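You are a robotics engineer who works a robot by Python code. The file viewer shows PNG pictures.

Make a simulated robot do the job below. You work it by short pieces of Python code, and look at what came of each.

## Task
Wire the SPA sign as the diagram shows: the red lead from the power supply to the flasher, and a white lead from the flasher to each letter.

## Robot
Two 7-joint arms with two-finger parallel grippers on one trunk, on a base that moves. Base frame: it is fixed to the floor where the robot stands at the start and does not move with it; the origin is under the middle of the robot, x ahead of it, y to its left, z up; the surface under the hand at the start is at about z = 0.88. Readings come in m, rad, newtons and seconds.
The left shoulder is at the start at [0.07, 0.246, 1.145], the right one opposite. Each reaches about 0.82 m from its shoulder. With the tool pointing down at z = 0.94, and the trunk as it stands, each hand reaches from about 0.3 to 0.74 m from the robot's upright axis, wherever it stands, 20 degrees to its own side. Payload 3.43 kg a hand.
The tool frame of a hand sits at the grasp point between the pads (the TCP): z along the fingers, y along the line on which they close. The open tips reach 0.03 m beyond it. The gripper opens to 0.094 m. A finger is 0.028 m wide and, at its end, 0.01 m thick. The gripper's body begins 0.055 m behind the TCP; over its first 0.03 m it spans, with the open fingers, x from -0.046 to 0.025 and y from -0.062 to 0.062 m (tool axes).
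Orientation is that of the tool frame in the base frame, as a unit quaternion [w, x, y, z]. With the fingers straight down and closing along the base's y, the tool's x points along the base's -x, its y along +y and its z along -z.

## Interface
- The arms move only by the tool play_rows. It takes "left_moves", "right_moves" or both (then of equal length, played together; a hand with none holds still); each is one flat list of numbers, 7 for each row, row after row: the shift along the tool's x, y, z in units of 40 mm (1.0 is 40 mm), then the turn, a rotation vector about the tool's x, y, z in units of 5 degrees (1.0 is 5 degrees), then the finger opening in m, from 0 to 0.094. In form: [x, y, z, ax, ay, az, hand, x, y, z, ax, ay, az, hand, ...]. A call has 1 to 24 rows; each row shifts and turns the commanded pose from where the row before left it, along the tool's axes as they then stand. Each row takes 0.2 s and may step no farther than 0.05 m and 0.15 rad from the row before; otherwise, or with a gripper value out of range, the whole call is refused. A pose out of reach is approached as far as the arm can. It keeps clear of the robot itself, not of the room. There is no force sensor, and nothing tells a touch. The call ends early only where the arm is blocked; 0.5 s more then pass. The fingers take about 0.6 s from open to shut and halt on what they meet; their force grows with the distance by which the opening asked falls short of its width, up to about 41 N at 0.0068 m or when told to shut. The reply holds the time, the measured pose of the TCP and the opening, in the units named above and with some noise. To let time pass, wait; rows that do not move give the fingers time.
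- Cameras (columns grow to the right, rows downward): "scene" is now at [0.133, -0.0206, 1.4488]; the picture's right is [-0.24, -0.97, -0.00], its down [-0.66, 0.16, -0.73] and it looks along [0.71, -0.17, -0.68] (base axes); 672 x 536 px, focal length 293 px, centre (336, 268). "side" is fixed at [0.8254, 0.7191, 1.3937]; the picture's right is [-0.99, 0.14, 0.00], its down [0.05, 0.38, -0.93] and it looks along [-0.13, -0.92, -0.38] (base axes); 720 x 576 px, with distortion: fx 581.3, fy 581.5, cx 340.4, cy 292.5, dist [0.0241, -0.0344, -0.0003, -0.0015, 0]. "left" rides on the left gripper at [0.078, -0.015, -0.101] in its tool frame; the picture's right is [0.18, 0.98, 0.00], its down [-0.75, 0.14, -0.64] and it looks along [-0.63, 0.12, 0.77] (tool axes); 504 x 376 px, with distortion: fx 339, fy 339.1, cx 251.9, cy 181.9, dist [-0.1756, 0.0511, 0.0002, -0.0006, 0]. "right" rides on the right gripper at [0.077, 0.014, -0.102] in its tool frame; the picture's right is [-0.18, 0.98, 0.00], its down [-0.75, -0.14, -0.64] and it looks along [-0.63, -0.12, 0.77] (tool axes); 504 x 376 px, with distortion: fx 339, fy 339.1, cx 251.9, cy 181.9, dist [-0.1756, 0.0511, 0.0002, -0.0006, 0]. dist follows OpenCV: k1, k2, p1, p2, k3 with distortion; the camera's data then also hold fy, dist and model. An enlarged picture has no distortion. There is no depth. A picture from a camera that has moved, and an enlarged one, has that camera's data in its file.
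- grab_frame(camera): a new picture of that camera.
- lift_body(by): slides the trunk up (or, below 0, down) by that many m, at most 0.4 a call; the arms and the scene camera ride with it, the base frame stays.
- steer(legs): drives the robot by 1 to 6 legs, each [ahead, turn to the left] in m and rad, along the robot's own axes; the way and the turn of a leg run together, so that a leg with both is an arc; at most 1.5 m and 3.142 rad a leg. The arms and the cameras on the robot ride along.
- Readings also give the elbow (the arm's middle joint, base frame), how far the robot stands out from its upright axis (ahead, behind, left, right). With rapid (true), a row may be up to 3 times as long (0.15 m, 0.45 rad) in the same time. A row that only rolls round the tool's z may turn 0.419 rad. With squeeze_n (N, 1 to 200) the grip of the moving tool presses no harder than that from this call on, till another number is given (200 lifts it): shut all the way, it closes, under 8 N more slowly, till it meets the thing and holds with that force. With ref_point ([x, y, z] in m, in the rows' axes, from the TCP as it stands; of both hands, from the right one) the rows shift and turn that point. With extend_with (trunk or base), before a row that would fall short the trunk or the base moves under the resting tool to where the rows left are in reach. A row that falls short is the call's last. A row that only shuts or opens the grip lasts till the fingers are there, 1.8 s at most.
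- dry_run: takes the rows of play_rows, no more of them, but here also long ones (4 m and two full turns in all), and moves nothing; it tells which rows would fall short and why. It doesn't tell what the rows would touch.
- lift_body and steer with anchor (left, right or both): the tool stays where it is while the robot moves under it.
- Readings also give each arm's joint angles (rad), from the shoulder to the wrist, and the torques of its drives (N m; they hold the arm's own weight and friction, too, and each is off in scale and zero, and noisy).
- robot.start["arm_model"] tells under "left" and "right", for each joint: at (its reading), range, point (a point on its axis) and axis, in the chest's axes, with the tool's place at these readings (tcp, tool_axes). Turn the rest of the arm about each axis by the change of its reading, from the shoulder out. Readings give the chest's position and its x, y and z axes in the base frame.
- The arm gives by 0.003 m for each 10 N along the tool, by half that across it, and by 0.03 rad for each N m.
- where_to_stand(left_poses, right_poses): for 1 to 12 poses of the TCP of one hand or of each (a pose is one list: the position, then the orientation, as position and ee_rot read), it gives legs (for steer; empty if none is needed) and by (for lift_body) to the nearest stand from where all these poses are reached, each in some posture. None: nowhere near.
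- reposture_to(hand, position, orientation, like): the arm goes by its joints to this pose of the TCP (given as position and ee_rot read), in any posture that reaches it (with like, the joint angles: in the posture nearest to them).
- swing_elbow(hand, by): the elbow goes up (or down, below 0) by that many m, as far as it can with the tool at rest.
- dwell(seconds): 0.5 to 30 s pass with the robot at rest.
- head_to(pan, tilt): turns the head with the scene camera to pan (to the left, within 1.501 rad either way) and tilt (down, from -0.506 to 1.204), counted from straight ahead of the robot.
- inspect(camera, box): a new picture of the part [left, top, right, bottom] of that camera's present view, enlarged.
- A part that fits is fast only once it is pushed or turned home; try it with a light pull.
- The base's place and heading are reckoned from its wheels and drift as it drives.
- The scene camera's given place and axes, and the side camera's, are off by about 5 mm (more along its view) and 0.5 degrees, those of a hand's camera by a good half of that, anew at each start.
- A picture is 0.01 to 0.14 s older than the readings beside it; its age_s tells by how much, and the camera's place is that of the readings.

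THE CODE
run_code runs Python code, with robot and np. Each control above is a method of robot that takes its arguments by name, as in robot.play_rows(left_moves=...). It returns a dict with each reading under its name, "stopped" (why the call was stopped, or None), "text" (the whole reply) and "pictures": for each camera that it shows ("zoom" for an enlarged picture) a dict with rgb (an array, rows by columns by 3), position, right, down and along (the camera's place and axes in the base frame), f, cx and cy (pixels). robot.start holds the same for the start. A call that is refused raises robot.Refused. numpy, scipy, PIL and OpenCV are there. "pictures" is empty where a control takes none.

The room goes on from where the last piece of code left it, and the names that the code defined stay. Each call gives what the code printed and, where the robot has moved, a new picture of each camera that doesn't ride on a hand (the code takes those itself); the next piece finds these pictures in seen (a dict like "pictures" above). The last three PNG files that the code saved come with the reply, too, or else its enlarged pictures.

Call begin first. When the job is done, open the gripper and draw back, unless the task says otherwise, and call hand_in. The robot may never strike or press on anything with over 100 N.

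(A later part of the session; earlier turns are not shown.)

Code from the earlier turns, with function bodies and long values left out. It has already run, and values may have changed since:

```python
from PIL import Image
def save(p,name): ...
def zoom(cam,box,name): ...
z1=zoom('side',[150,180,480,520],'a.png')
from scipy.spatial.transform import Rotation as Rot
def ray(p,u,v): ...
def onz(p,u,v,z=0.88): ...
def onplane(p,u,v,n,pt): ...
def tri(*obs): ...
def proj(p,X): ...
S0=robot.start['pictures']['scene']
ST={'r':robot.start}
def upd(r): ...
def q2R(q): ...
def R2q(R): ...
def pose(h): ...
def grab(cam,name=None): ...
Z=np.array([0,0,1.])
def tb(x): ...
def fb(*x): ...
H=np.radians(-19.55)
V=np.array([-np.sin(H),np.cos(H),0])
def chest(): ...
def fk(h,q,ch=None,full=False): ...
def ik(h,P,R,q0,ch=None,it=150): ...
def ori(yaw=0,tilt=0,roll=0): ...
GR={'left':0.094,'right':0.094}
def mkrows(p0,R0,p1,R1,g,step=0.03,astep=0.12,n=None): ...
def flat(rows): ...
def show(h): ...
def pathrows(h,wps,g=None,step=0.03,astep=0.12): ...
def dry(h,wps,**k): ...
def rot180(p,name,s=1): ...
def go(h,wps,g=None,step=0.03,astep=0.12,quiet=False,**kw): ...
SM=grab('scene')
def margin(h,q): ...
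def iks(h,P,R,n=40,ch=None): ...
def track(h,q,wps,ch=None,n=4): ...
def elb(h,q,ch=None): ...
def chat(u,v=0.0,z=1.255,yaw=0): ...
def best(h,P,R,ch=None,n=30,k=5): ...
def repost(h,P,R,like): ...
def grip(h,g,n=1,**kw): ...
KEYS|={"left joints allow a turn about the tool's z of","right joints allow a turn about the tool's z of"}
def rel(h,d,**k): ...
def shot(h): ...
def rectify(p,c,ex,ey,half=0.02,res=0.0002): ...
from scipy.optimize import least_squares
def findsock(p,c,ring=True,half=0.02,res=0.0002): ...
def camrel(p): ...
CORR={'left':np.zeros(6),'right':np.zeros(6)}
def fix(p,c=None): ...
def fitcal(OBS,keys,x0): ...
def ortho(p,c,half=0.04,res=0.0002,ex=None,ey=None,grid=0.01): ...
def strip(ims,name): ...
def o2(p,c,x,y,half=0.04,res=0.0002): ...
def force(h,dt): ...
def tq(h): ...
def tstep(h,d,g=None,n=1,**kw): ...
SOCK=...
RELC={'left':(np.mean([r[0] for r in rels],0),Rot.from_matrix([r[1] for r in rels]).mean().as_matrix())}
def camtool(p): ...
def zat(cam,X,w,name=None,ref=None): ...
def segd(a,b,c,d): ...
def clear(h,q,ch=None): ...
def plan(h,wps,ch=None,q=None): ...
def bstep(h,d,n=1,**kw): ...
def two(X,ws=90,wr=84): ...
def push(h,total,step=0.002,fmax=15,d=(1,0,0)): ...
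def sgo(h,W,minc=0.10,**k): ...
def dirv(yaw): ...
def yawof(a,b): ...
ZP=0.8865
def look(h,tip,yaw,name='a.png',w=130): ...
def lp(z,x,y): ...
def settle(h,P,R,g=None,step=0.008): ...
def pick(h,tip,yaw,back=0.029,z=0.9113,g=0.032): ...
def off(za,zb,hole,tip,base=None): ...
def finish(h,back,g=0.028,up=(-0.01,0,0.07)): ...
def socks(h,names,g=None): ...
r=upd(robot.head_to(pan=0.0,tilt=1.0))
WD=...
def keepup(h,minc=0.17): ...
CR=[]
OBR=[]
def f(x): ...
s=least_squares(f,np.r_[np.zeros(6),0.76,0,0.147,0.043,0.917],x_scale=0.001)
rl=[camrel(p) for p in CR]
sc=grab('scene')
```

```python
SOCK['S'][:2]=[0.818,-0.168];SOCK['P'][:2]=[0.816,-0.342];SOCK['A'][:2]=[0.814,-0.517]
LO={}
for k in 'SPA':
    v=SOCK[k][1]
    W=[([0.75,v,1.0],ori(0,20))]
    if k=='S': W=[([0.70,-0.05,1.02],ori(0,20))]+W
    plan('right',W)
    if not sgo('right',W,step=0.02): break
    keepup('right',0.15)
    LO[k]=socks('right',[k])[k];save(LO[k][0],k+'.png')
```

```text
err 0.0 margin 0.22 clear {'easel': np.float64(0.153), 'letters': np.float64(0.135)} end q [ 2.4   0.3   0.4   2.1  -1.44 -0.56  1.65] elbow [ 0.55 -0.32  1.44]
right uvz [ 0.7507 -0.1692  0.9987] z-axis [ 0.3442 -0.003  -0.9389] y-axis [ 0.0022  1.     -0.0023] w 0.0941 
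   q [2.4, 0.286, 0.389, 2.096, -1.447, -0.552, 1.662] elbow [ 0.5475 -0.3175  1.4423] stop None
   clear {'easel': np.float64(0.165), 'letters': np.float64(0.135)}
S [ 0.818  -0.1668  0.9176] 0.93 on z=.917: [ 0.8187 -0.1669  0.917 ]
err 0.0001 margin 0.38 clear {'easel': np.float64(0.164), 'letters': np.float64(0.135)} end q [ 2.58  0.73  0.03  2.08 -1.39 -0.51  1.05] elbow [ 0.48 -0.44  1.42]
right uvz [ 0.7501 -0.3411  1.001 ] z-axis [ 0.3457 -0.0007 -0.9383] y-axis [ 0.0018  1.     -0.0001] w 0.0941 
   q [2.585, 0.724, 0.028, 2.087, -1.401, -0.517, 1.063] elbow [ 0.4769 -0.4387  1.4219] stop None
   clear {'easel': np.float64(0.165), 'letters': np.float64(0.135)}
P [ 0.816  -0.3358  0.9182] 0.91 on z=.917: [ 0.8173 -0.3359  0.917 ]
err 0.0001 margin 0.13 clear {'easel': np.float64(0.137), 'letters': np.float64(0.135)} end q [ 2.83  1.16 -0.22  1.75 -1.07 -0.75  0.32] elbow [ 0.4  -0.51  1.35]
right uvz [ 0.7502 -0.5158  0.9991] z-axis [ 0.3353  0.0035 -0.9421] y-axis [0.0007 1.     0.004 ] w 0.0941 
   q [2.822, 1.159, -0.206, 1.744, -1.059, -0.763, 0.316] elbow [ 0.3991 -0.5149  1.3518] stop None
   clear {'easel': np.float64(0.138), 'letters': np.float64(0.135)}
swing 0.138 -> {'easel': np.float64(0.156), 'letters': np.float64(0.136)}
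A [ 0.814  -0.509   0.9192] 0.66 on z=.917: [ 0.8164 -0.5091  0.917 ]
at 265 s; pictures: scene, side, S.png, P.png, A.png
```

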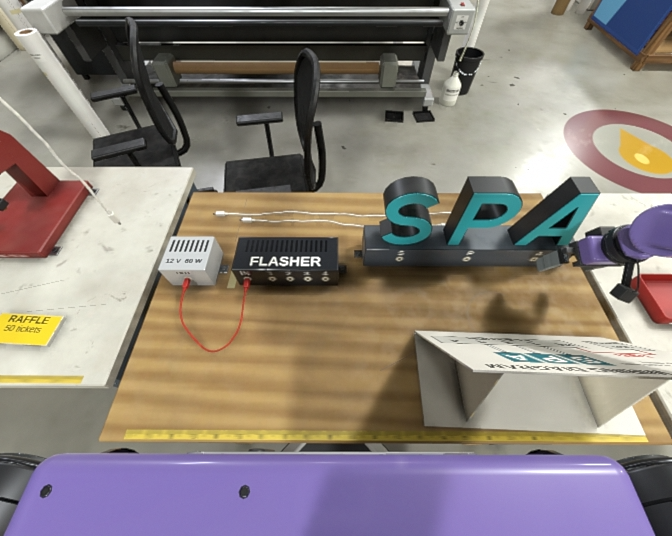

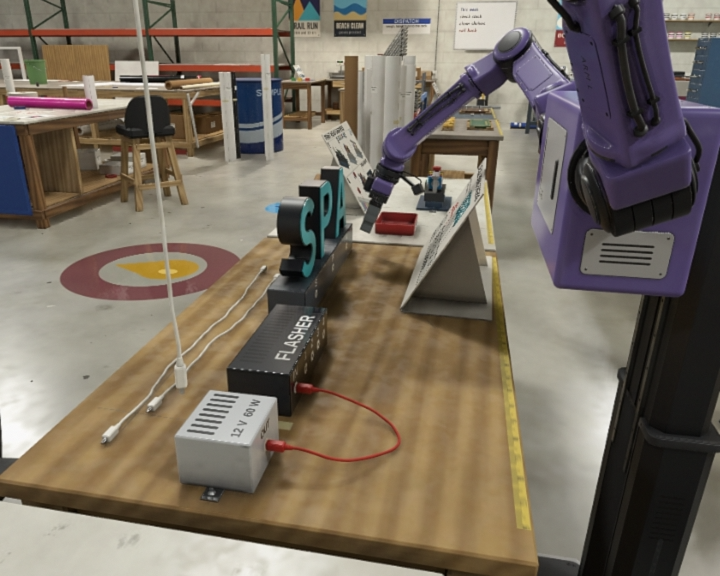

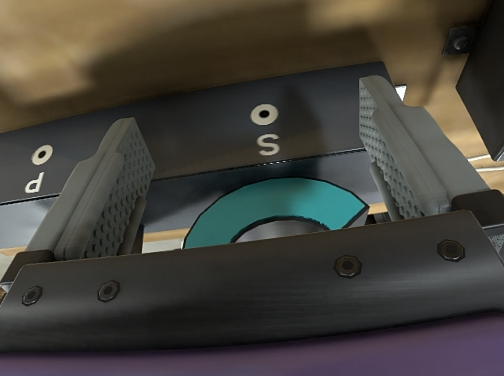

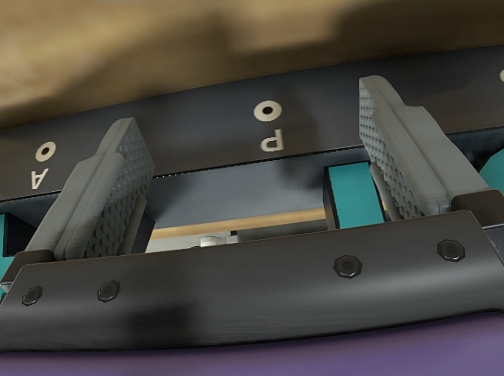

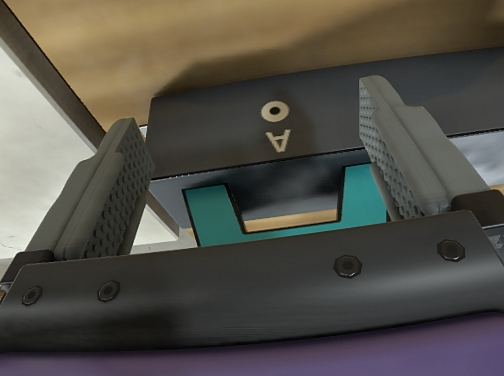

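```python
def hole(p,u,v):
    c=onz(p,u,v,0.917);X,sc=findsock(p,c,False,half=0.012);return (p,*proj(p,X))
pS,pP,pA=LO['S'][0],LO['P'][0],LO['A'][0]
hS=hole(pS,264,114);hP=hole(pP,268,111);hA=hole(pA,275,111);hP2=hole(pS,42,155);hA2=hole(pP,46,151)
for k,h_ in zip('SPAPA',(hS,hP,hA,hP2,hA2)): print(k,h_[1:],tb(onz(*h_,0.917)))
print(tb(tri(hP,hP2)[0]),tb(tri(hA,hA2)[0]))
for k,h_ in zip('SPA',(hS,hP,hA)): SOCK[k]=tb(onz(*h_,0.917))
print('letter front',tb(onz(pP,345,167,0.955)),'base front',tb(onz(pP,345,146,0.955)))
sgo('right',[([0.74,-0.45,1.10],ori(0,20)),([0.74,-0.40,1.22],ori(-20,20))])
dry('left',WD)
go('left',WD[:2],step=0.012,astep=0.05);upd(robot.dwell(seconds=3));
```

```text
S (np.float64(263.6465715372589), np.float64(113.60876268048328)) [ 0.8185 -0.1668  0.917 ]
P (np.float64(267.2445536492299), np.float64(109.98320857369902)) [ 0.8171 -0.3357  0.917 ]
A (np.float64(274.5718663477982), np.float64(110.3805902492605)) [ 0.8162 -0.5068  0.917 ]
P (np.float64(41.49258764477432), np.float64(154.12515247430832)) [ 0.8154 -0.3375  0.917 ]
A (np.float64(44.94155897950685), np.float64(150.6362941602983)) [ 0.814 -0.507  0.917]
[ 0.814  -0.3355  0.9191] [ 0.8143 -0.5067  0.9178]
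letter front [ 0.8418 -0.2907  0.955 ] base front [ 0.8176 -0.292   0.955 ]
not run: clearance 0.127 err 0.019904539649115472
every row is in reach
left uvz [ 0.6323 -0.0801  1.8008] z-axis [ 0.647  -0.636   0.4207] y-axis [ 0.7028  0.7114 -0.0054] w 0.0108 
   q [2.726, 0.3, 1.662, 1.29, -1.794, -0.656, 1.365] elbow [0.4498 0.3015 1.5203] stop None
at 279 s; pictures: scene, side
```

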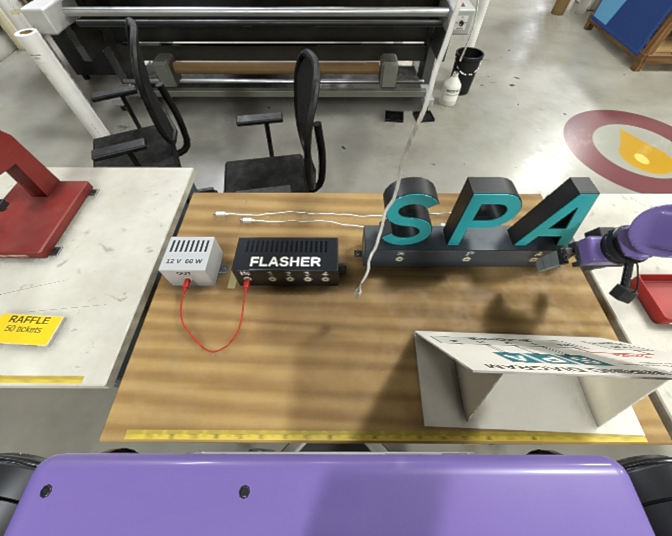

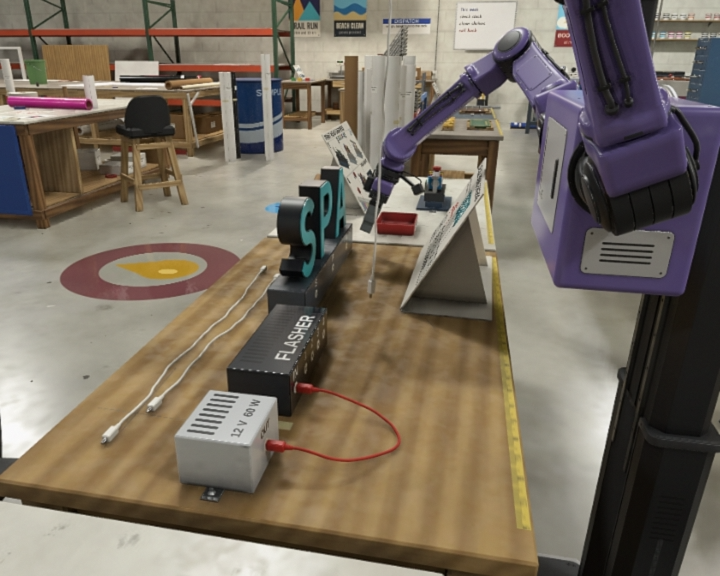

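```python
x,e=tri((seen['scene'],359,296),(seen['side'],370,297));print(tb(x),e)
WD2=[([0.625,-0.07,1.73],ori(-45,108)),([0.63,0.0,1.68],ori(-40,100)),([0.64,0.10,1.62],ori(-30,88)),([0.66,0.20,1.52],ori(-15,65))]
dry('left',WD2)
go('left',WD2,step=0.012,astep=0.05);upd(robot.dwell(seconds=2));
```

```text
[ 0.6844 -0.0519  0.9694] [0.0009 0.0009]
every row is in reach
left uvz [0.661  0.1998 1.5212] z-axis [ 0.8745 -0.2399 -0.4215] y-axis [0.2649 0.9643 0.0007] w 0.0108 
   q [2.676, 1.121, 1.623, 2.04, -0.901, -1.7, 1.314] elbow [0.4083 0.4955 1.3931] stop None
at 292 s; pictures: scene, side
```

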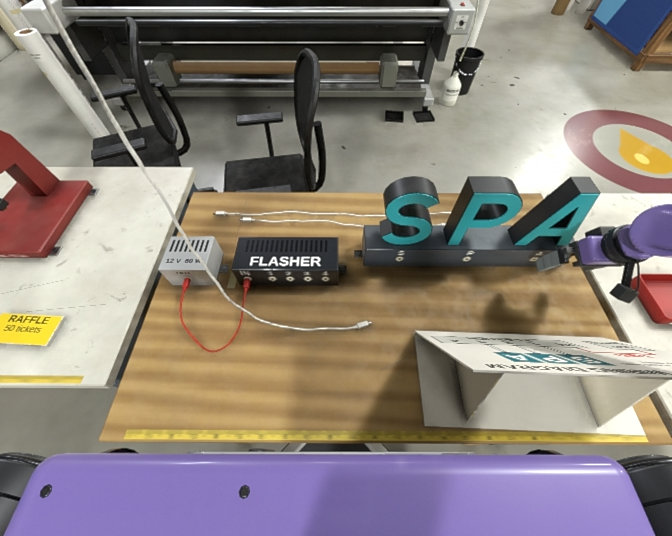

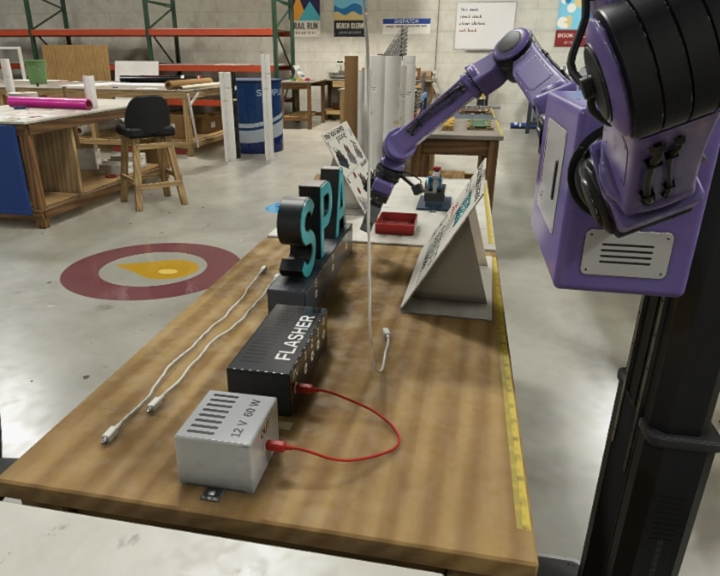

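```python
sc=grab('scene');c=tb(onz(sc,364,324,ZP));print(c)
zh=zat('scene',c,112,None,sc);save(dict(rgb=ortho(zh,c,0.05)),'b.png');ch_=c
TL=15
W=[([0.74,-0.15,1.02],ori(-10,18)),([0.68,-0.05,1.0],ori(-60,TL)),([c[0],c[1]+0.015,0.95],ori(-80,TL))]
plan('right',W);dry('right',W)
```

```text
[ 0.6533 -0.0677  0.8865]
err 0.001 margin 0.03 clear {'easel': np.float64(0.153), 'letters': np.float64(0.135)} end q [ 2.38 -0.37  0.53  1.91 -0.46 -0.73  2.79] elbow [ 0.54 -0.13  1.43]
every row is in reach
at 292 s; pictures: scene, side, b.png
```

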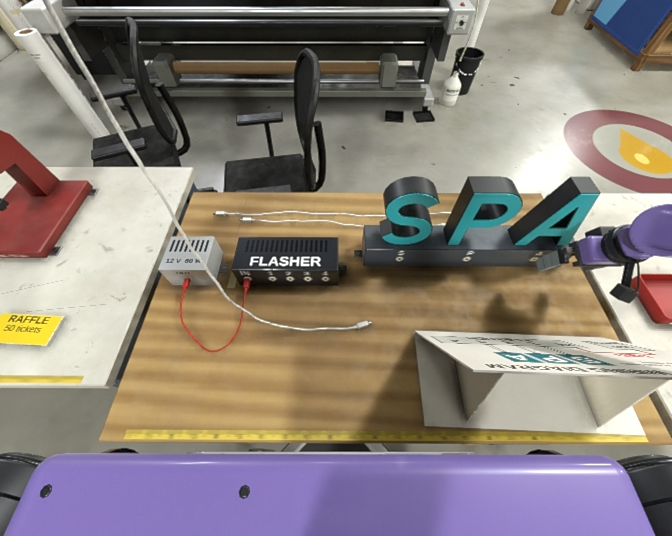

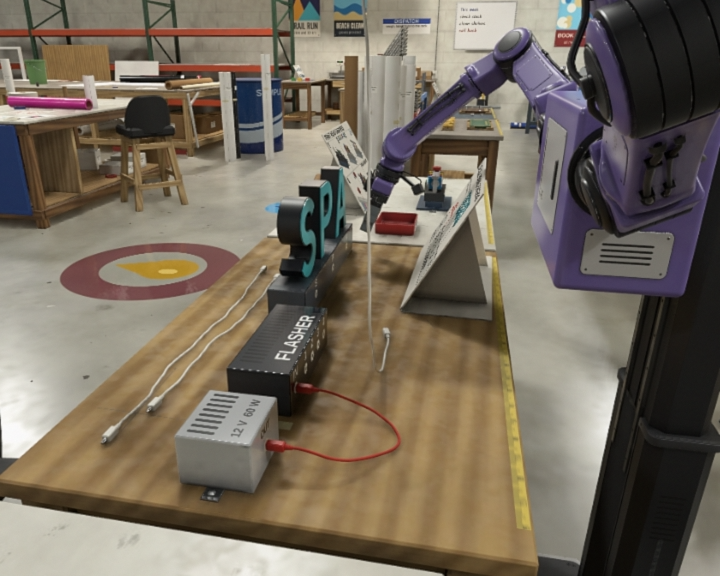

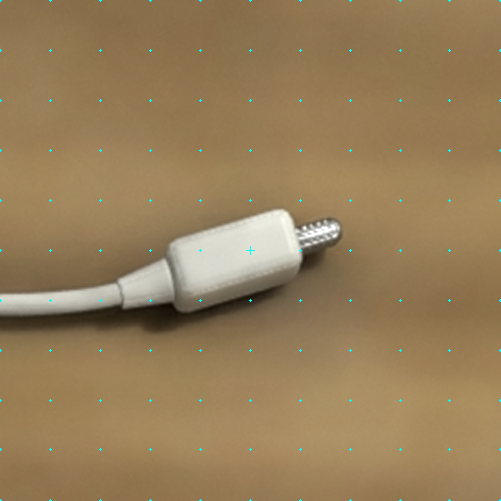

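```python
tip=np.array([0.6575,-0.0861,ZP]);yaw=-74;BK=0.0344
T=tip-BK*dirv(yaw)
W=[([0.74,-0.15,1.02],ori(-10,18)),([0.68,-0.05,1.0],ori(-55,TL)),(np.array([T[0],T[1],0.948])-0.01*dirv(yaw),ori(yaw,TL))]
dry('right',W)
go('right',W,g=0.04,step=0.02);print(clear('right',ST['r']['right_joint angles']))
lk=look('right',tip,yaw)
```

```text
every row is in reach
right uvz [ 0.6469 -0.0436  0.9487] z-axis [ 0.0704 -0.2527 -0.965 ] y-axis [ 0.9619  0.2733 -0.0014] w 0.0399 
   q [2.314, -0.305, 0.604, 1.918, -0.658, -0.796, 2.899] elbow [ 0.5561 -0.143   1.422 ] stop None
{'easel': np.float64(0.179), 'letters': np.float64(0.243)}
at 300 s; pictures: scene, side, a.png
```

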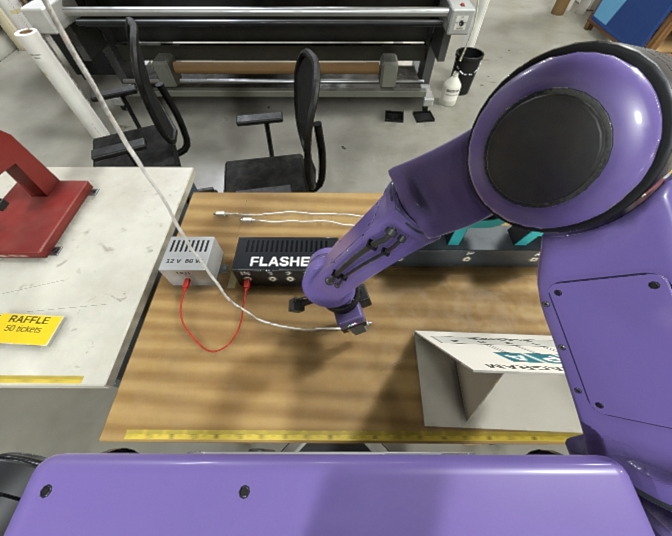

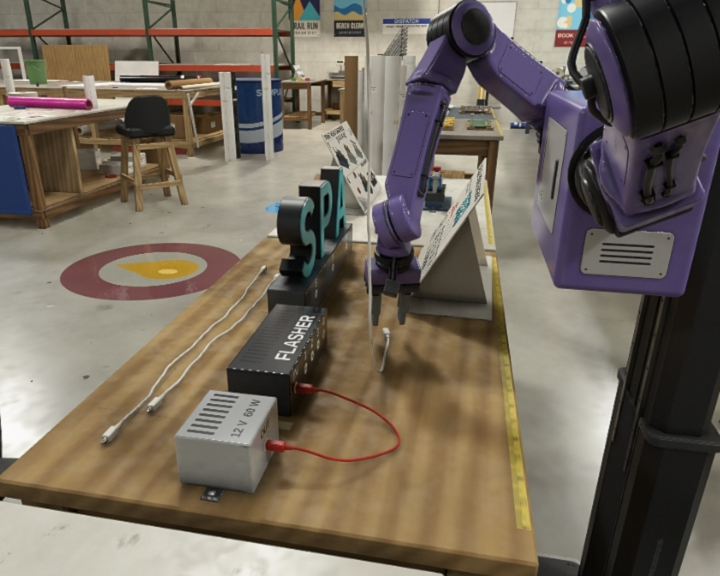

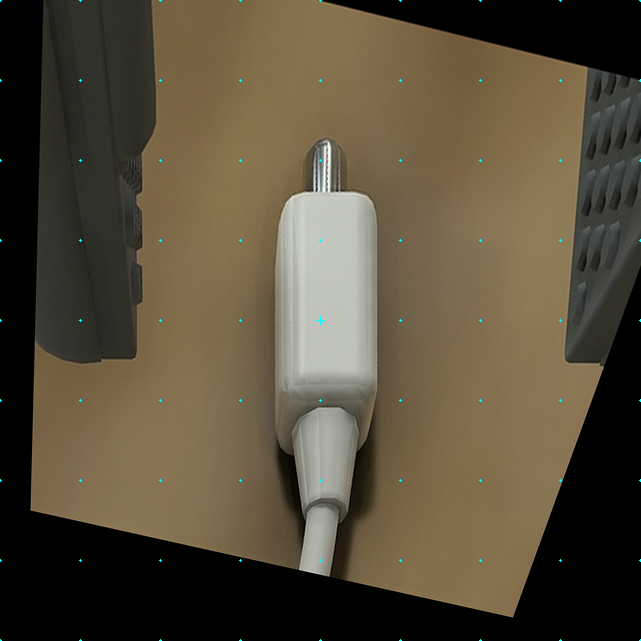

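```python
def pickt(h,tip,yaw,tl,back,z,g=0.032):
    T=tip-back*dirv(yaw)
    settle(h,[T[0],T[1],0.929],ori(yaw,tl),g=g)
    bstep(h,[0,0,z-0.929],n=4);show(h)
tip=lp(lk,326,138);yaw=yawof(tip,lp(lk,324,505));print(tip,yaw)
pickt('right',tip,yaw,TL,0.035,0.9128)
lk=look('right',tip,yaw,'a.png',150)
zs=zat('side',tip,80,'b.png');zh=zat('scene',tip,112,'c.png')
```

```text
[ 0.6575 -0.089   0.8865] -74.31223548954931
right uvz [ 0.6488 -0.0556  0.9285] z-axis [ 0.0697 -0.2442 -0.9672] y-axis [0.9637 0.2669 0.002 ] w 0.0323 
   q [2.278, -0.325, 0.548, 1.92, -0.7, -0.719, 2.892] elbow [ 0.5586 -0.1401  1.4113] stop None
right uvz [ 0.6498 -0.0536  0.9137] z-axis [ 0.0697 -0.2442 -0.9672] y-axis [0.9637 0.2669 0.002 ] w 0.0323 
   q [2.203, -0.304, 0.548, 1.892, -0.792, -0.742, 2.967] elbow [ 0.5702 -0.1441  1.3963] stop None
at 303 s; pictures: scene, side, a.png, b.png, c.png
```

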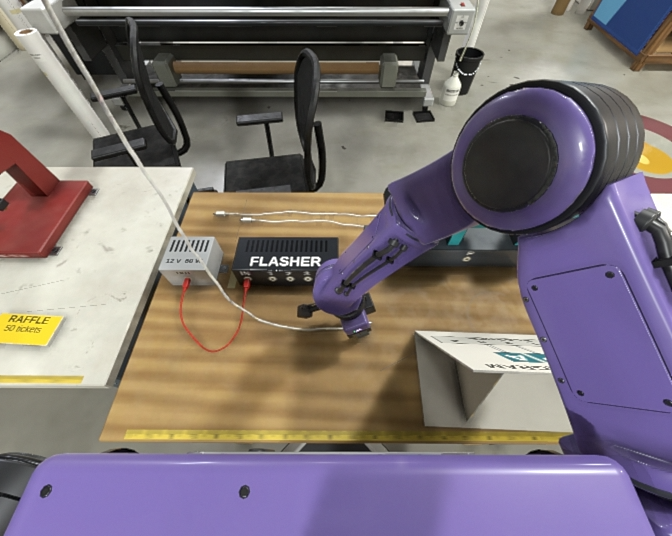

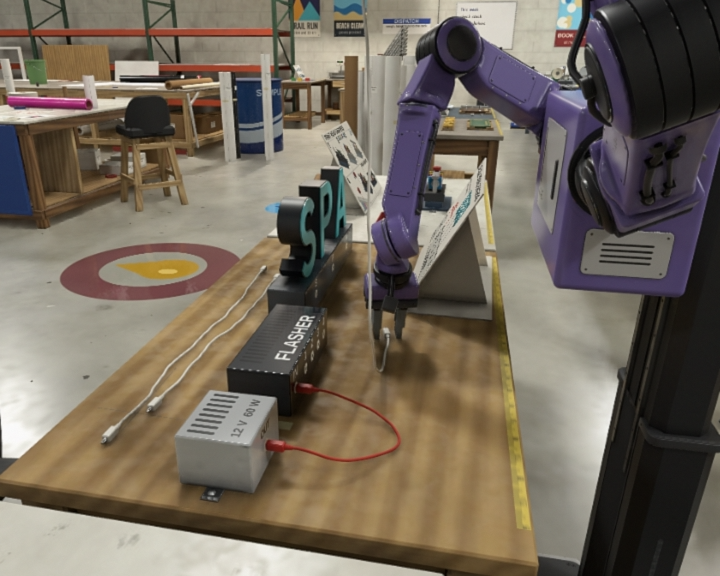

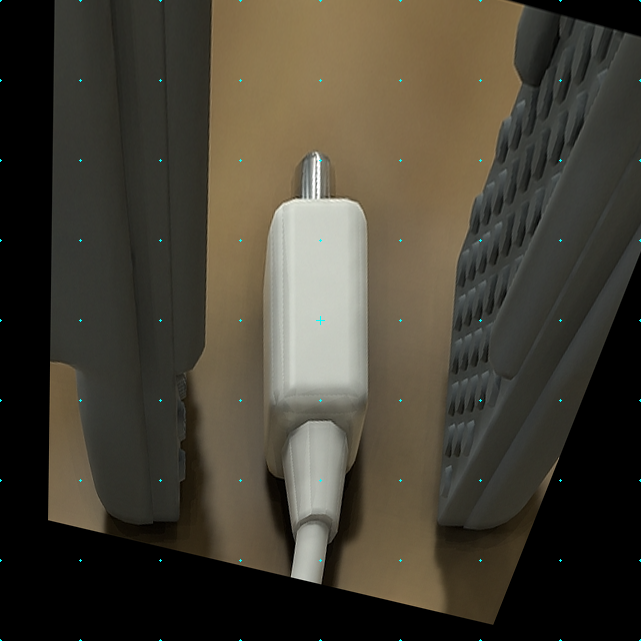

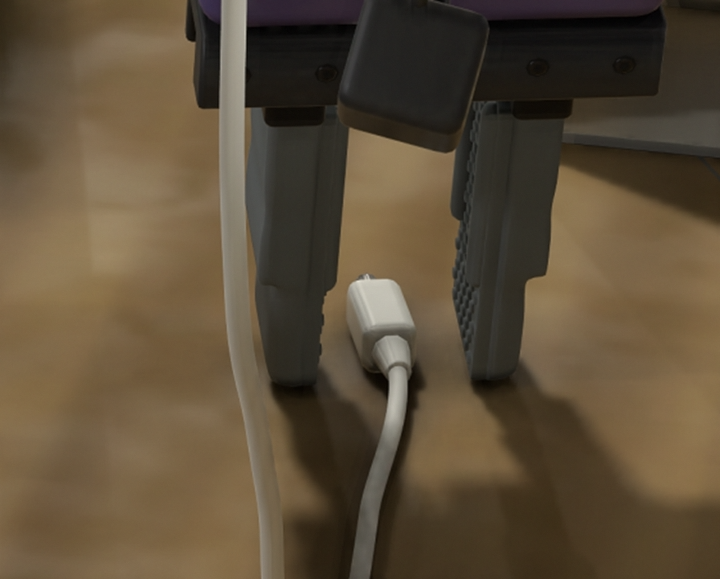

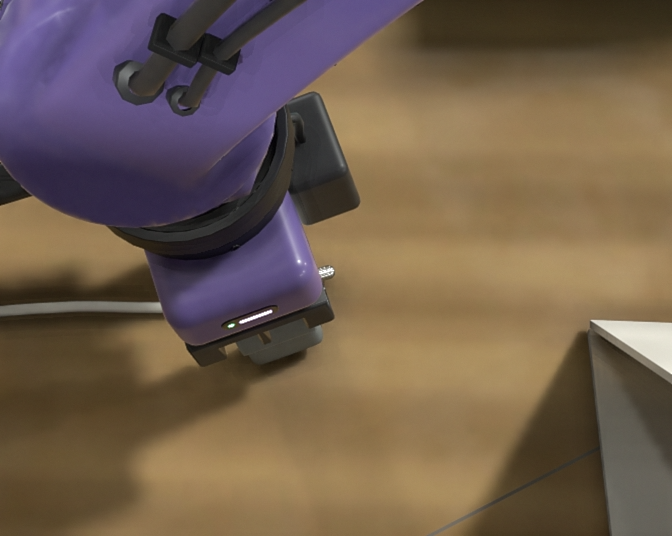

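```python
bstep('right',0.002*dirv(yaw)+[0,0,-0.0005])
grip('right',0.018);grip('right',0.0)
rel('right',[0.01,-0.01,0.05],step=0.01)
z=robot.inspect(camera='right',box=[190,70,310,200])['pictures']['zoom'];save(z,'b.png')
def rows2(W,step,astep):
    (pl,Rl),(pr,Rr)=pose('left'),pose('right');L=[];Rw=[]
    for a,b in W:
        Pl,RL=(pl,Rl) if a is None else (fb(a[0]),a[1]);Pr,RR=(pr,Rr) if b is None else (fb(b[0]),b[1])
        n=max(len(mkrows(pl,Rl,Pl,RL,0,step,astep)),len(mkrows(pr,Rr,Pr,RR,0,step,astep)))
        L+=mkrows(pl,Rl,Pl,RL,GR['left'],n=n);Rw+=mkrows(pr,Rr,Pr,RR,GR['right'],n=n)
        pl,Rl,pr,Rr=Pl,RL,Pr,RR
    return L,Rw
def dry2(W):
    L,Rw=rows2(W,0.15,0.4);print(robot.dry_run(left_moves=flat(L),right_moves=flat(Rw))['text'])
def go2(W,step=0.015,astep=0.07):
    L,Rw=rows2(W,step,astep)
    for i in range(0,len(L),24):
        r=upd(robot.play_rows(left_moves=flat(L[i:i+24]),right_moves=flat(Rw[i:i+24])))
        extra=[l for l in r['text'].split('\n') if l.split(':')[0] not in KEYS]
        if extra or r['stopped']: print('NOTE',extra,r['stopped']);break
    show('left');show('right');print(clear('right',ST['r']['right_joint angles']))
W2=[(([0.68,0.17,1.48],ori(-10,55)),([0.735,-0.13,0.98],ori(-55,TL))),
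    (([0.70,0.14,1.40],ori(-5,40)),([0.745,-0.36,0.98],ori(-55,TL))),
    (([0.71,0.09,1.14],ori(0,10)),([0.75,-0.59,0.98],ori(-55,TL))),
    (([0.71,0.062,0.965],ori(-0.8,0)),([0.75,-0.60,0.97],ori(-45,TL)))]
dry2(W2);plan('right',[w[1] for w in W2]);plan('left',[w[0] for w in W2]);
```

```text
right width 0.018 None
right width 0.011 None
right uvz [ 0.6592 -0.0655  0.9626] z-axis [ 0.0697 -0.2442 -0.9672] y-axis [0.9637 0.2669 0.002 ] w 0.011 
   q [2.316, -0.187, 0.595, 1.955, -0.723, -0.834, 2.899] elbow [ 0.5612 -0.1784  1.4265] stop None
every row is in reach
err 0.0002 margin 0.21 clear {'easel': np.float64(0.137), 'letters': np.float64(0.12)} end q [ 2.45  1.13  0.03  1.46 -1.07 -0.89  1.06] elbow [ 0.44 -0.51  1.33]
err 0.0001 margin 0.29 clear {'easel': np.float64(0.286), 'letters': np.float64(0.23)} end q [ 1.78  0.45  1.06  1.84 -1.12 -1.32  1.68] elbow [0.61 0.35 1.3 ]
at 307 s; pictures: scene, side, b.png
```

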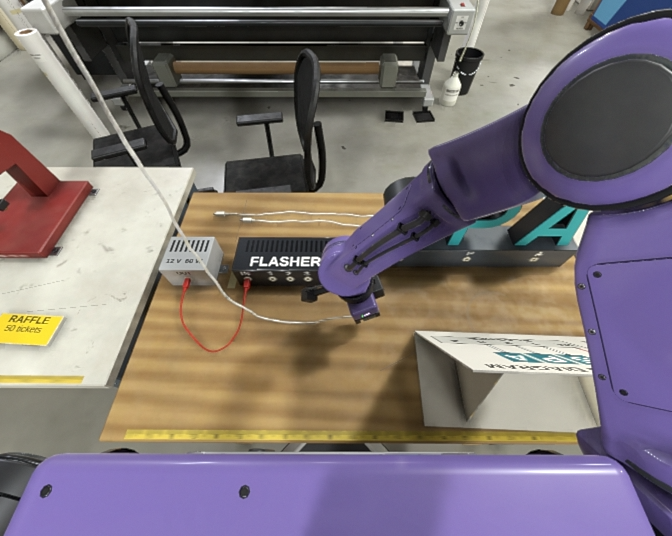

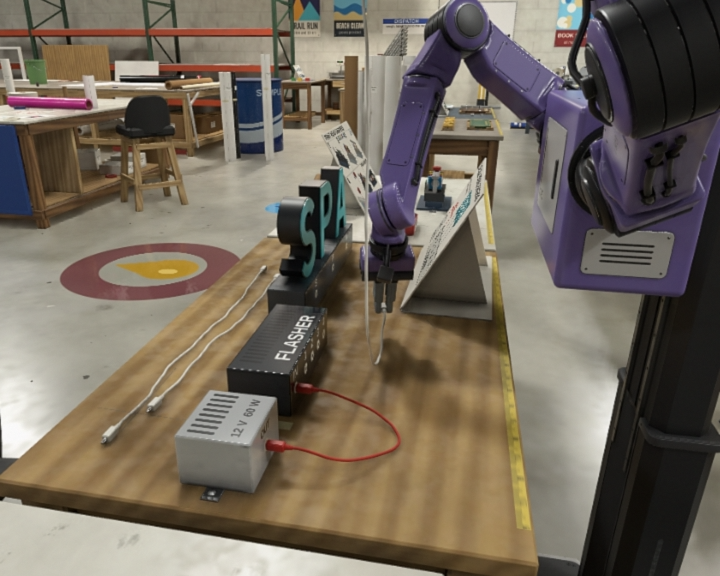

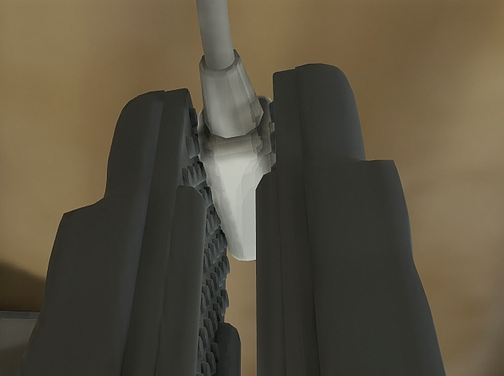

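```python
W2=[(([0.68,0.17,1.48],ori(-10,55)),([0.725,-0.13,0.98],ori(-55,TL))),
    (([0.70,0.14,1.40],ori(-5,40)),([0.735,-0.36,0.98],ori(-55,TL))),
    (([0.71,0.09,1.14],ori(0,10)),([0.735,-0.59,0.98],ori(-55,TL)))]
go2(W2)
```

```text
left uvz [0.71   0.0918 1.1377] z-axis [ 0.1703  0.0091 -0.9854] y-axis [-0.0011  1.      0.0091] w 0.0108 
   q [2.166, 0.639, 1.169, 2.042, -0.866, -1.56, 1.766] elbow [0.551  0.396  1.3839] stop None
right uvz [ 0.7357 -0.5897  0.9816] z-axis [ 0.1466 -0.213  -0.966 ] y-axis [ 0.8173  0.5762 -0.003 ] w 0.011 
   q [2.564, 1.052, -0.108, 1.559, -1.066, -0.887, 1.304] elbow [ 0.4361 -0.499   1.3578] stop None
{'easel': np.float64(0.151), 'letters': np.float64(0.134)}
at 316 s; pictures: scene, side
```

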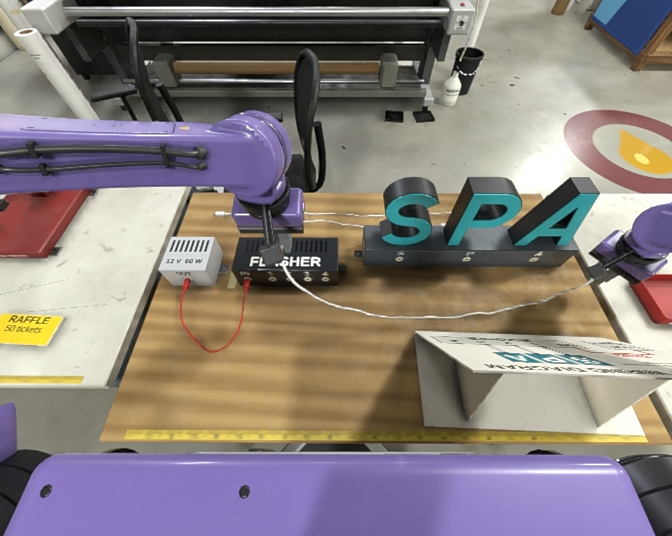

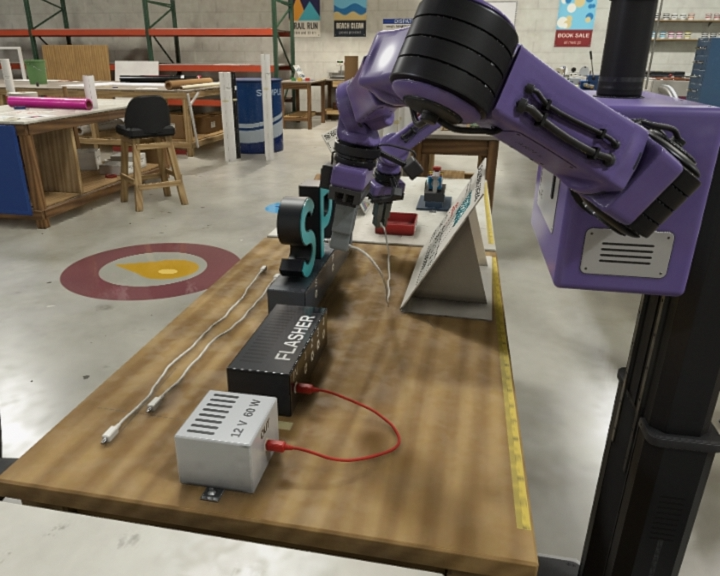

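```python
go2([(([0.712,0.0625,0.96],ori(-0.8,0)),([0.735,-0.61,0.97],ori(-50,TL)))])
settle('left',[0.7255,0.0625,0.9405],ori(-0.8))
o=socks('left',['2','4']);save(o['2'][0],'c.png');p=o['2'][0]
print('tool by cam',tb(camtool(shot('left'))[0]),'reading',tb(pose('left')[0]))
zs=zat('side',[0.755,0.062,0.918],80,'a.png');zh=zat('scene',[0.755,0.062,0.918],112,'b.png')
```

```text
left uvz [0.7117 0.0605 0.9612] z-axis [-0.0013 -0.0043 -1.    ] y-axis [ 0.0128  0.9999 -0.0043] w 0.0108 
   q [1.763, 0.449, 1.063, 1.829, -1.133, -1.316, 1.681] elbow [0.6081 0.3478 1.2917] stop None
right uvz [ 0.7362 -0.6096  0.969 ] z-axis [ 0.1607 -0.2005 -0.9664] y-axis [ 0.7701  0.6379 -0.0043] w 0.011 
   q [2.512, 1.115, -0.063, 1.482, -1.061, -0.876, 1.143] elbow [ 0.4356 -0.5087  1.3403] stop None
{'easel': np.float64(0.137), 'letters': np.float64(0.14)}
left uvz [0.7263 0.0632 0.9411] z-axis [-0.0013 -0.0043 -1.    ] y-axis [ 0.0128  0.9999 -0.0043] w 0.0108 
   q [1.702, 0.435, 1.065, 1.754, -1.164, -1.3, 1.634] elbow [0.6127 0.3414 1.279 ] stop None
2 [0.7604 0.1076 0.9136] 0.46 on z=.917: [0.7575 0.1061 0.917 ]
4 [0.7589 0.0204 0.9144] 0.97 on z=.917: [0.7568 0.021  0.917 ]
tool by cam [0.7253 0.0635 0.9398] reading [0.7264 0.0633 0.9411]
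at 322 s; pictures: scene, side, c.png, a.png, b.png
```

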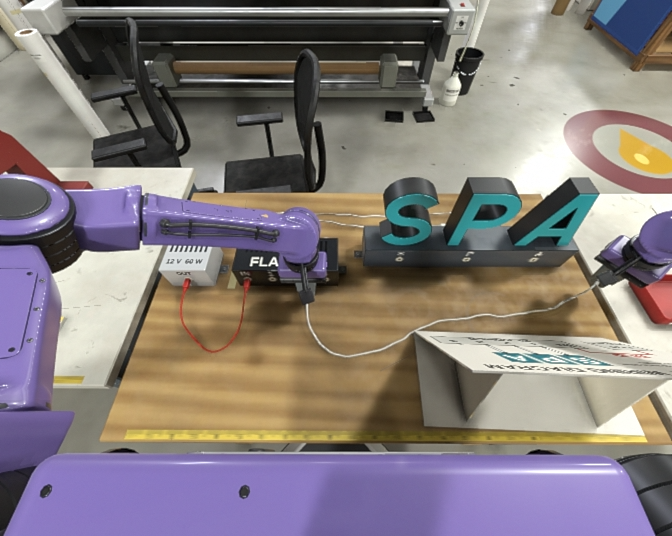

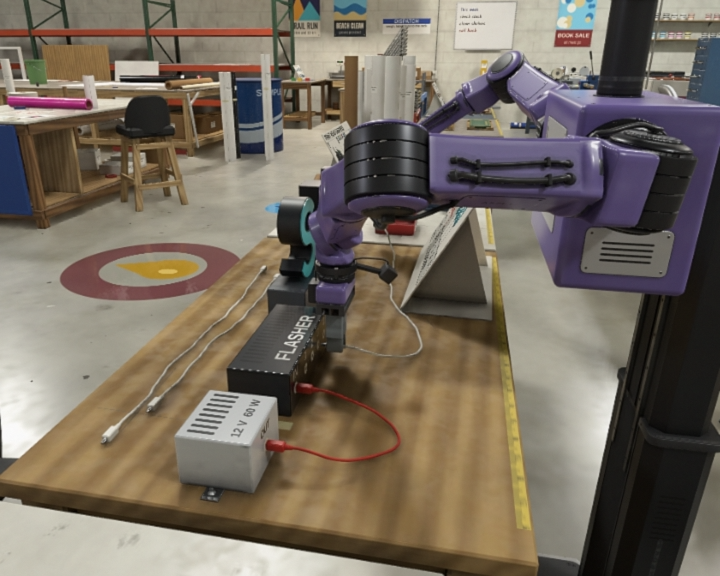

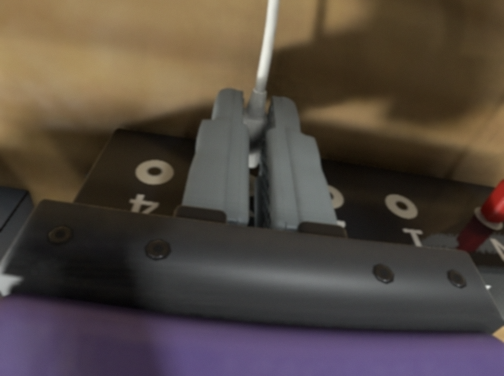

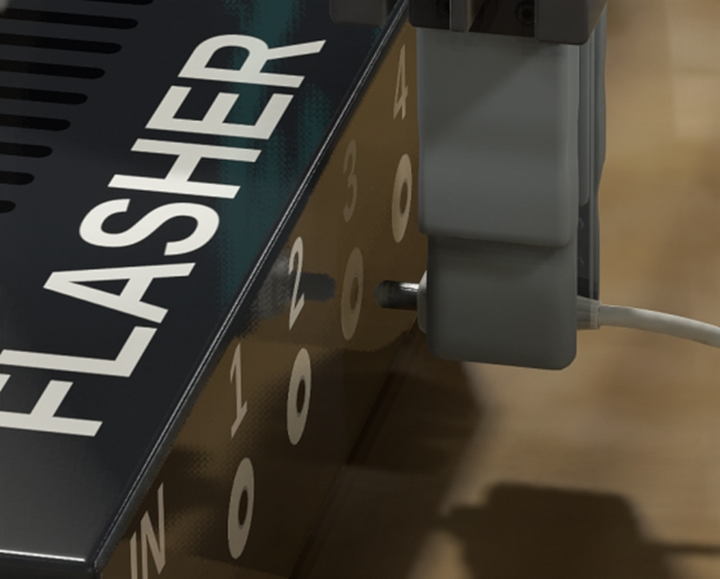

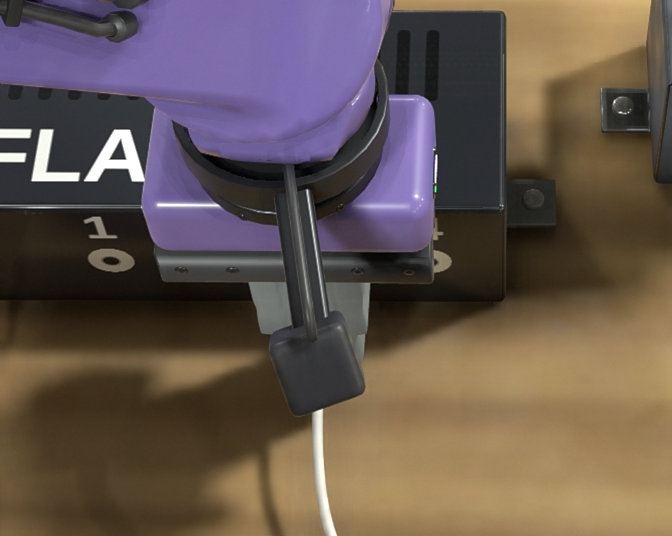

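```python
bstep('left',[0.0025,0,-0.0005])
sp=push('left',0.019,0.0019,fmax=22)
show('left')
zs=zat('side',[0.755,0.062,0.918],80,'a.png')
```

```text
1.9 [ 1.9 -0.3  0.5] [ 0.3 -0.5 -0.8]
3.8 [ 2.3 -0.3  0.4] [-1.5 -0.2 -0.1]
5.7 [3.4 0.5 0.1] [-4.5  2.   0.5]
7.6 [4.5 0.2 0.6] [-5.3  3.1  1.6]
9.5 [5.4 2.4 2.8] [-6.9  3.5  2.8]
11.4 [5.7 1.5 0.6] [-9.4  3.7  2.8]
13.3 [8.2 2.  0.5] [-12.2   4.2   3.8]
15.2 [10.8  1.8  1.4] [-8.9  3.4  2.9]
17.1 [11.2  1.9  1.5] [-12.9   3.7   3.2]
19.0 [11.2  1.9  1.5] [-17.6   4.9   3.9]
left uvz [0.7403 0.0648 0.9412] z-axis [-0.0102  0.0003 -0.9999] y-axis [0.0104 0.9999 0.0002] w 0.0108 
   q [1.691, 0.41, 1.07, 1.674, -1.115, -1.312, 1.573] elbow [0.6139 0.3379 1.2765] stop None
at 327 s; pictures: scene, side, a.png
```

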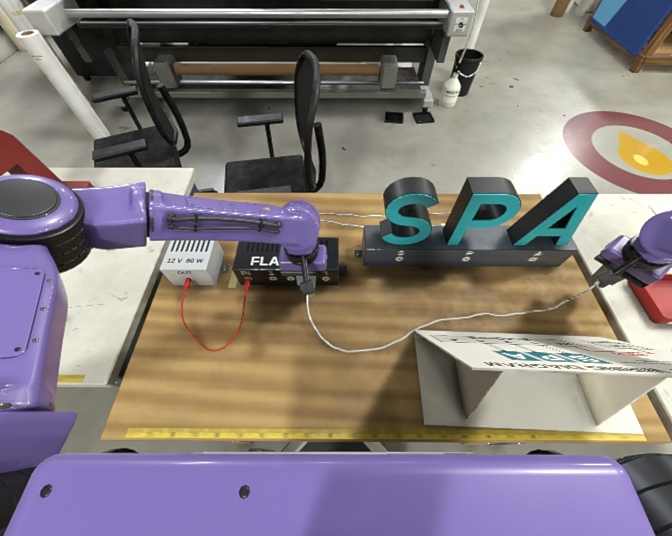

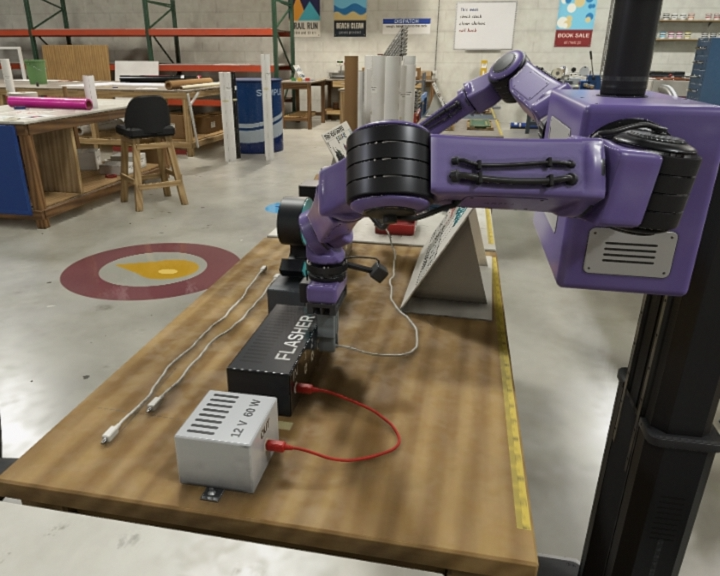

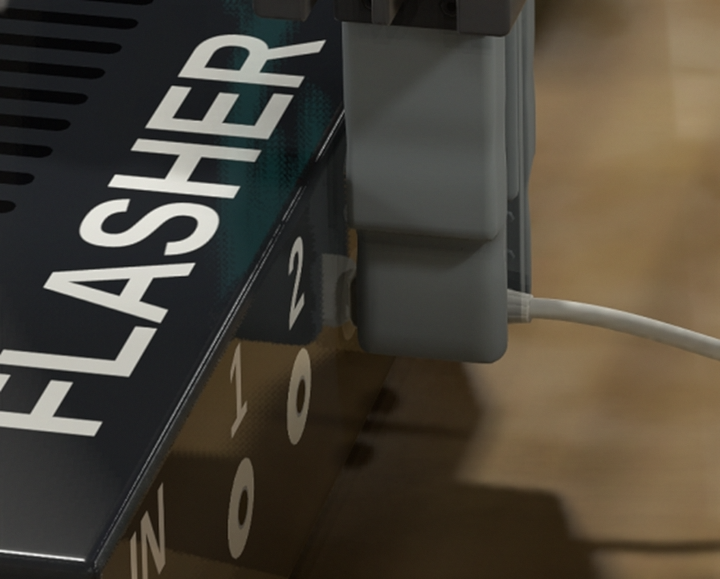

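```python
bstep('left',[0,0.0012,0.0007])
finish('left',0.0098)
zs=zat('side',[0.745,0.062,0.918],80,'c.png')
W=[([0.70,0.02,1.10],ori(-35,10)),([0.73,-0.20,1.13],ori(-80,15,8))]
plan('left',W);dry('left',W)
```

```text
2.4 [-0.1  0.1 -0.2] [ 7.1 -1.5  1.5]
4.9 [-0.2 -0.1 -0.2] [11.5 -1.3  0.6]
7.3 [-0.3 -0.  -0.3] [16.9 -2.5  0.4]
9.8 [-0.4  0.1 -0.4] [21.5 -3.8 -0.3]
left uvz [0.7401 0.0648 0.9409] z-axis [ 0.0026 -0.0036 -1.    ] y-axis [ 0.0105  0.9999 -0.0036] w 0.0108 
   q [1.689, 0.422, 1.075, 1.7, -1.145, -1.312, 1.599] elbow [0.6131 0.3394 1.2765] stop None
left width 0.0277 None
left uvz [0.731  0.0638 1.0102] z-axis [ 0.0026 -0.0036 -1.    ] y-axis [ 0.0187  0.9998 -0.0036] w 0.0277 
   q [1.838, 0.475, 1.119, 1.806, -1.0, -1.419, 1.639] elbow [0.6039 0.3528 1.3159] stop None
err 0.0001 margin 0.24 clear {'easel': np.float64(0.235), 'letters': np.float64(0.147)} end q [ 1.75 -0.16  1.54  1.26 -1.06 -1.56  0.48] elbow [0.62 0.17 1.31]
every row is in reach
at 333 s; pictures: scene, side, c.png
```

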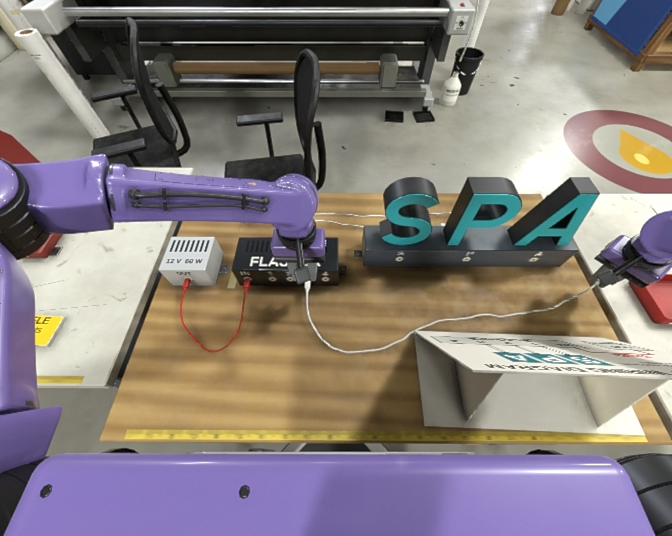

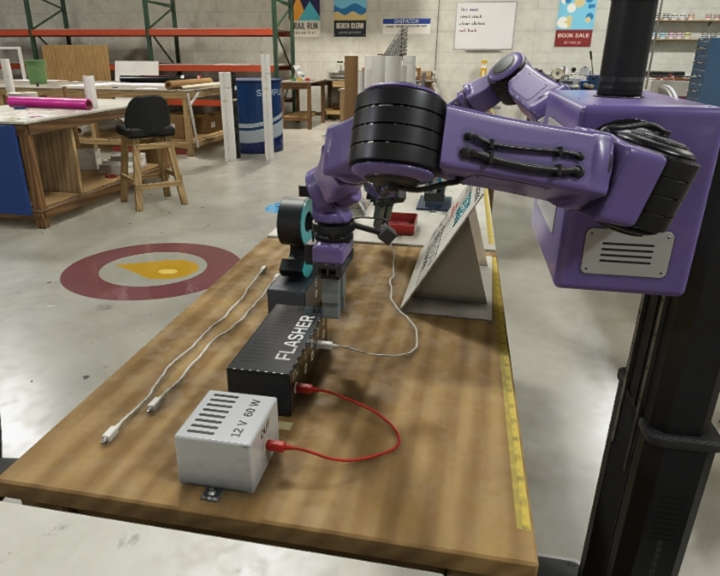

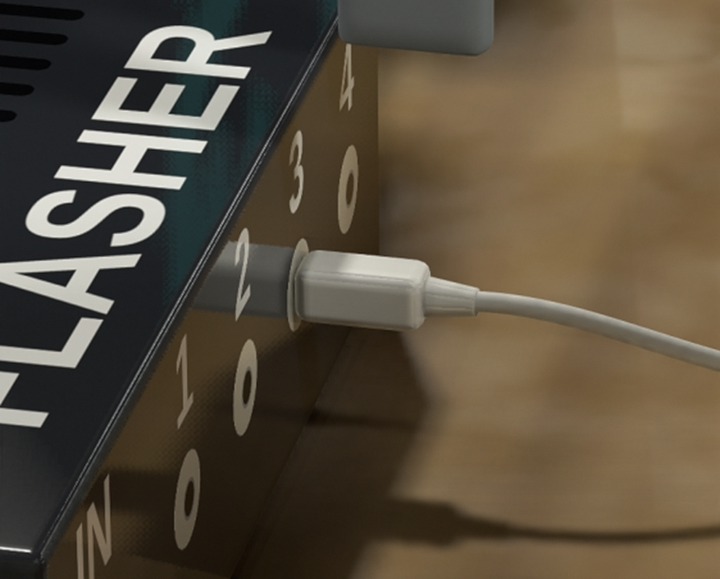

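```python
sgo('left',W,g=0.094)
print(SOCK['A'])
W=[([0.75,-0.55,0.96],ori(-20,TL)),([0.765,-0.507,0.948],ori(-0.5,TL))]
plan('right',W)
if sgo('right',W,step=0.012,astep=0.06):
    settle('right',[0.8162-0.034-0.008,-0.5068,0.9433],ori(-0.5,TL))
    upd(robot.dwell(seconds=0.5))
def three(X):
    return zat('side',X,80,'a.png'),zat('left',X,84,'b.png'),zat('scene',X,112,'c.png')
zs,zl,zh=three([0.81,-0.507,0.918])
```

```text
left uvz [ 0.7313 -0.2012  1.1315] z-axis [ 0.176  -0.2308 -0.9569] y-axis [0.975  0.1749 0.1371] w 0.0936 
   q [1.765, -0.162, 1.532, 1.25, -1.051, -1.557, 0.478] elbow [0.6165 0.1679 1.3069] stop None
   clear {'easel': np.float64(0.239), 'letters': np.float64(0.147)}
[ 0.8162 -0.5068  0.917 ]
err 0.0 margin 0.42 clear {'easel': np.float64(0.116), 'letters': np.float64(0.127)} end q [ 2.37  1.22  0.21  1.62 -1.13 -0.84  0.4 ] elbow [ 0.43 -0.52  1.31]
right uvz [ 0.7655 -0.5049  0.9472] z-axis [ 0.2616 -0.0016 -0.9652] y-axis [ 0.0034  1.     -0.0007] w 0.011 
   q [2.356, 1.197, 0.201, 1.616, -1.133, -0.815, 0.396] elbow [ 0.4375 -0.5156  1.3161] stop None
   clear {'easel': np.float64(0.121), 'letters': np.float64(0.126)}
right uvz [ 0.7744 -0.5083  0.9418] z-axis [ 0.2597 -0.0035 -0.9657] y-axis [0.0155 0.9999 0.0005] w 0.011 
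   q [2.285, 1.161, 0.243, 1.571, -1.091, -0.791, 0.374] elbow [ 0.4481 -0.5076  1.314 ] stop None
at 342 s; pictures: scene, side, a.png, b.png, c.png
```

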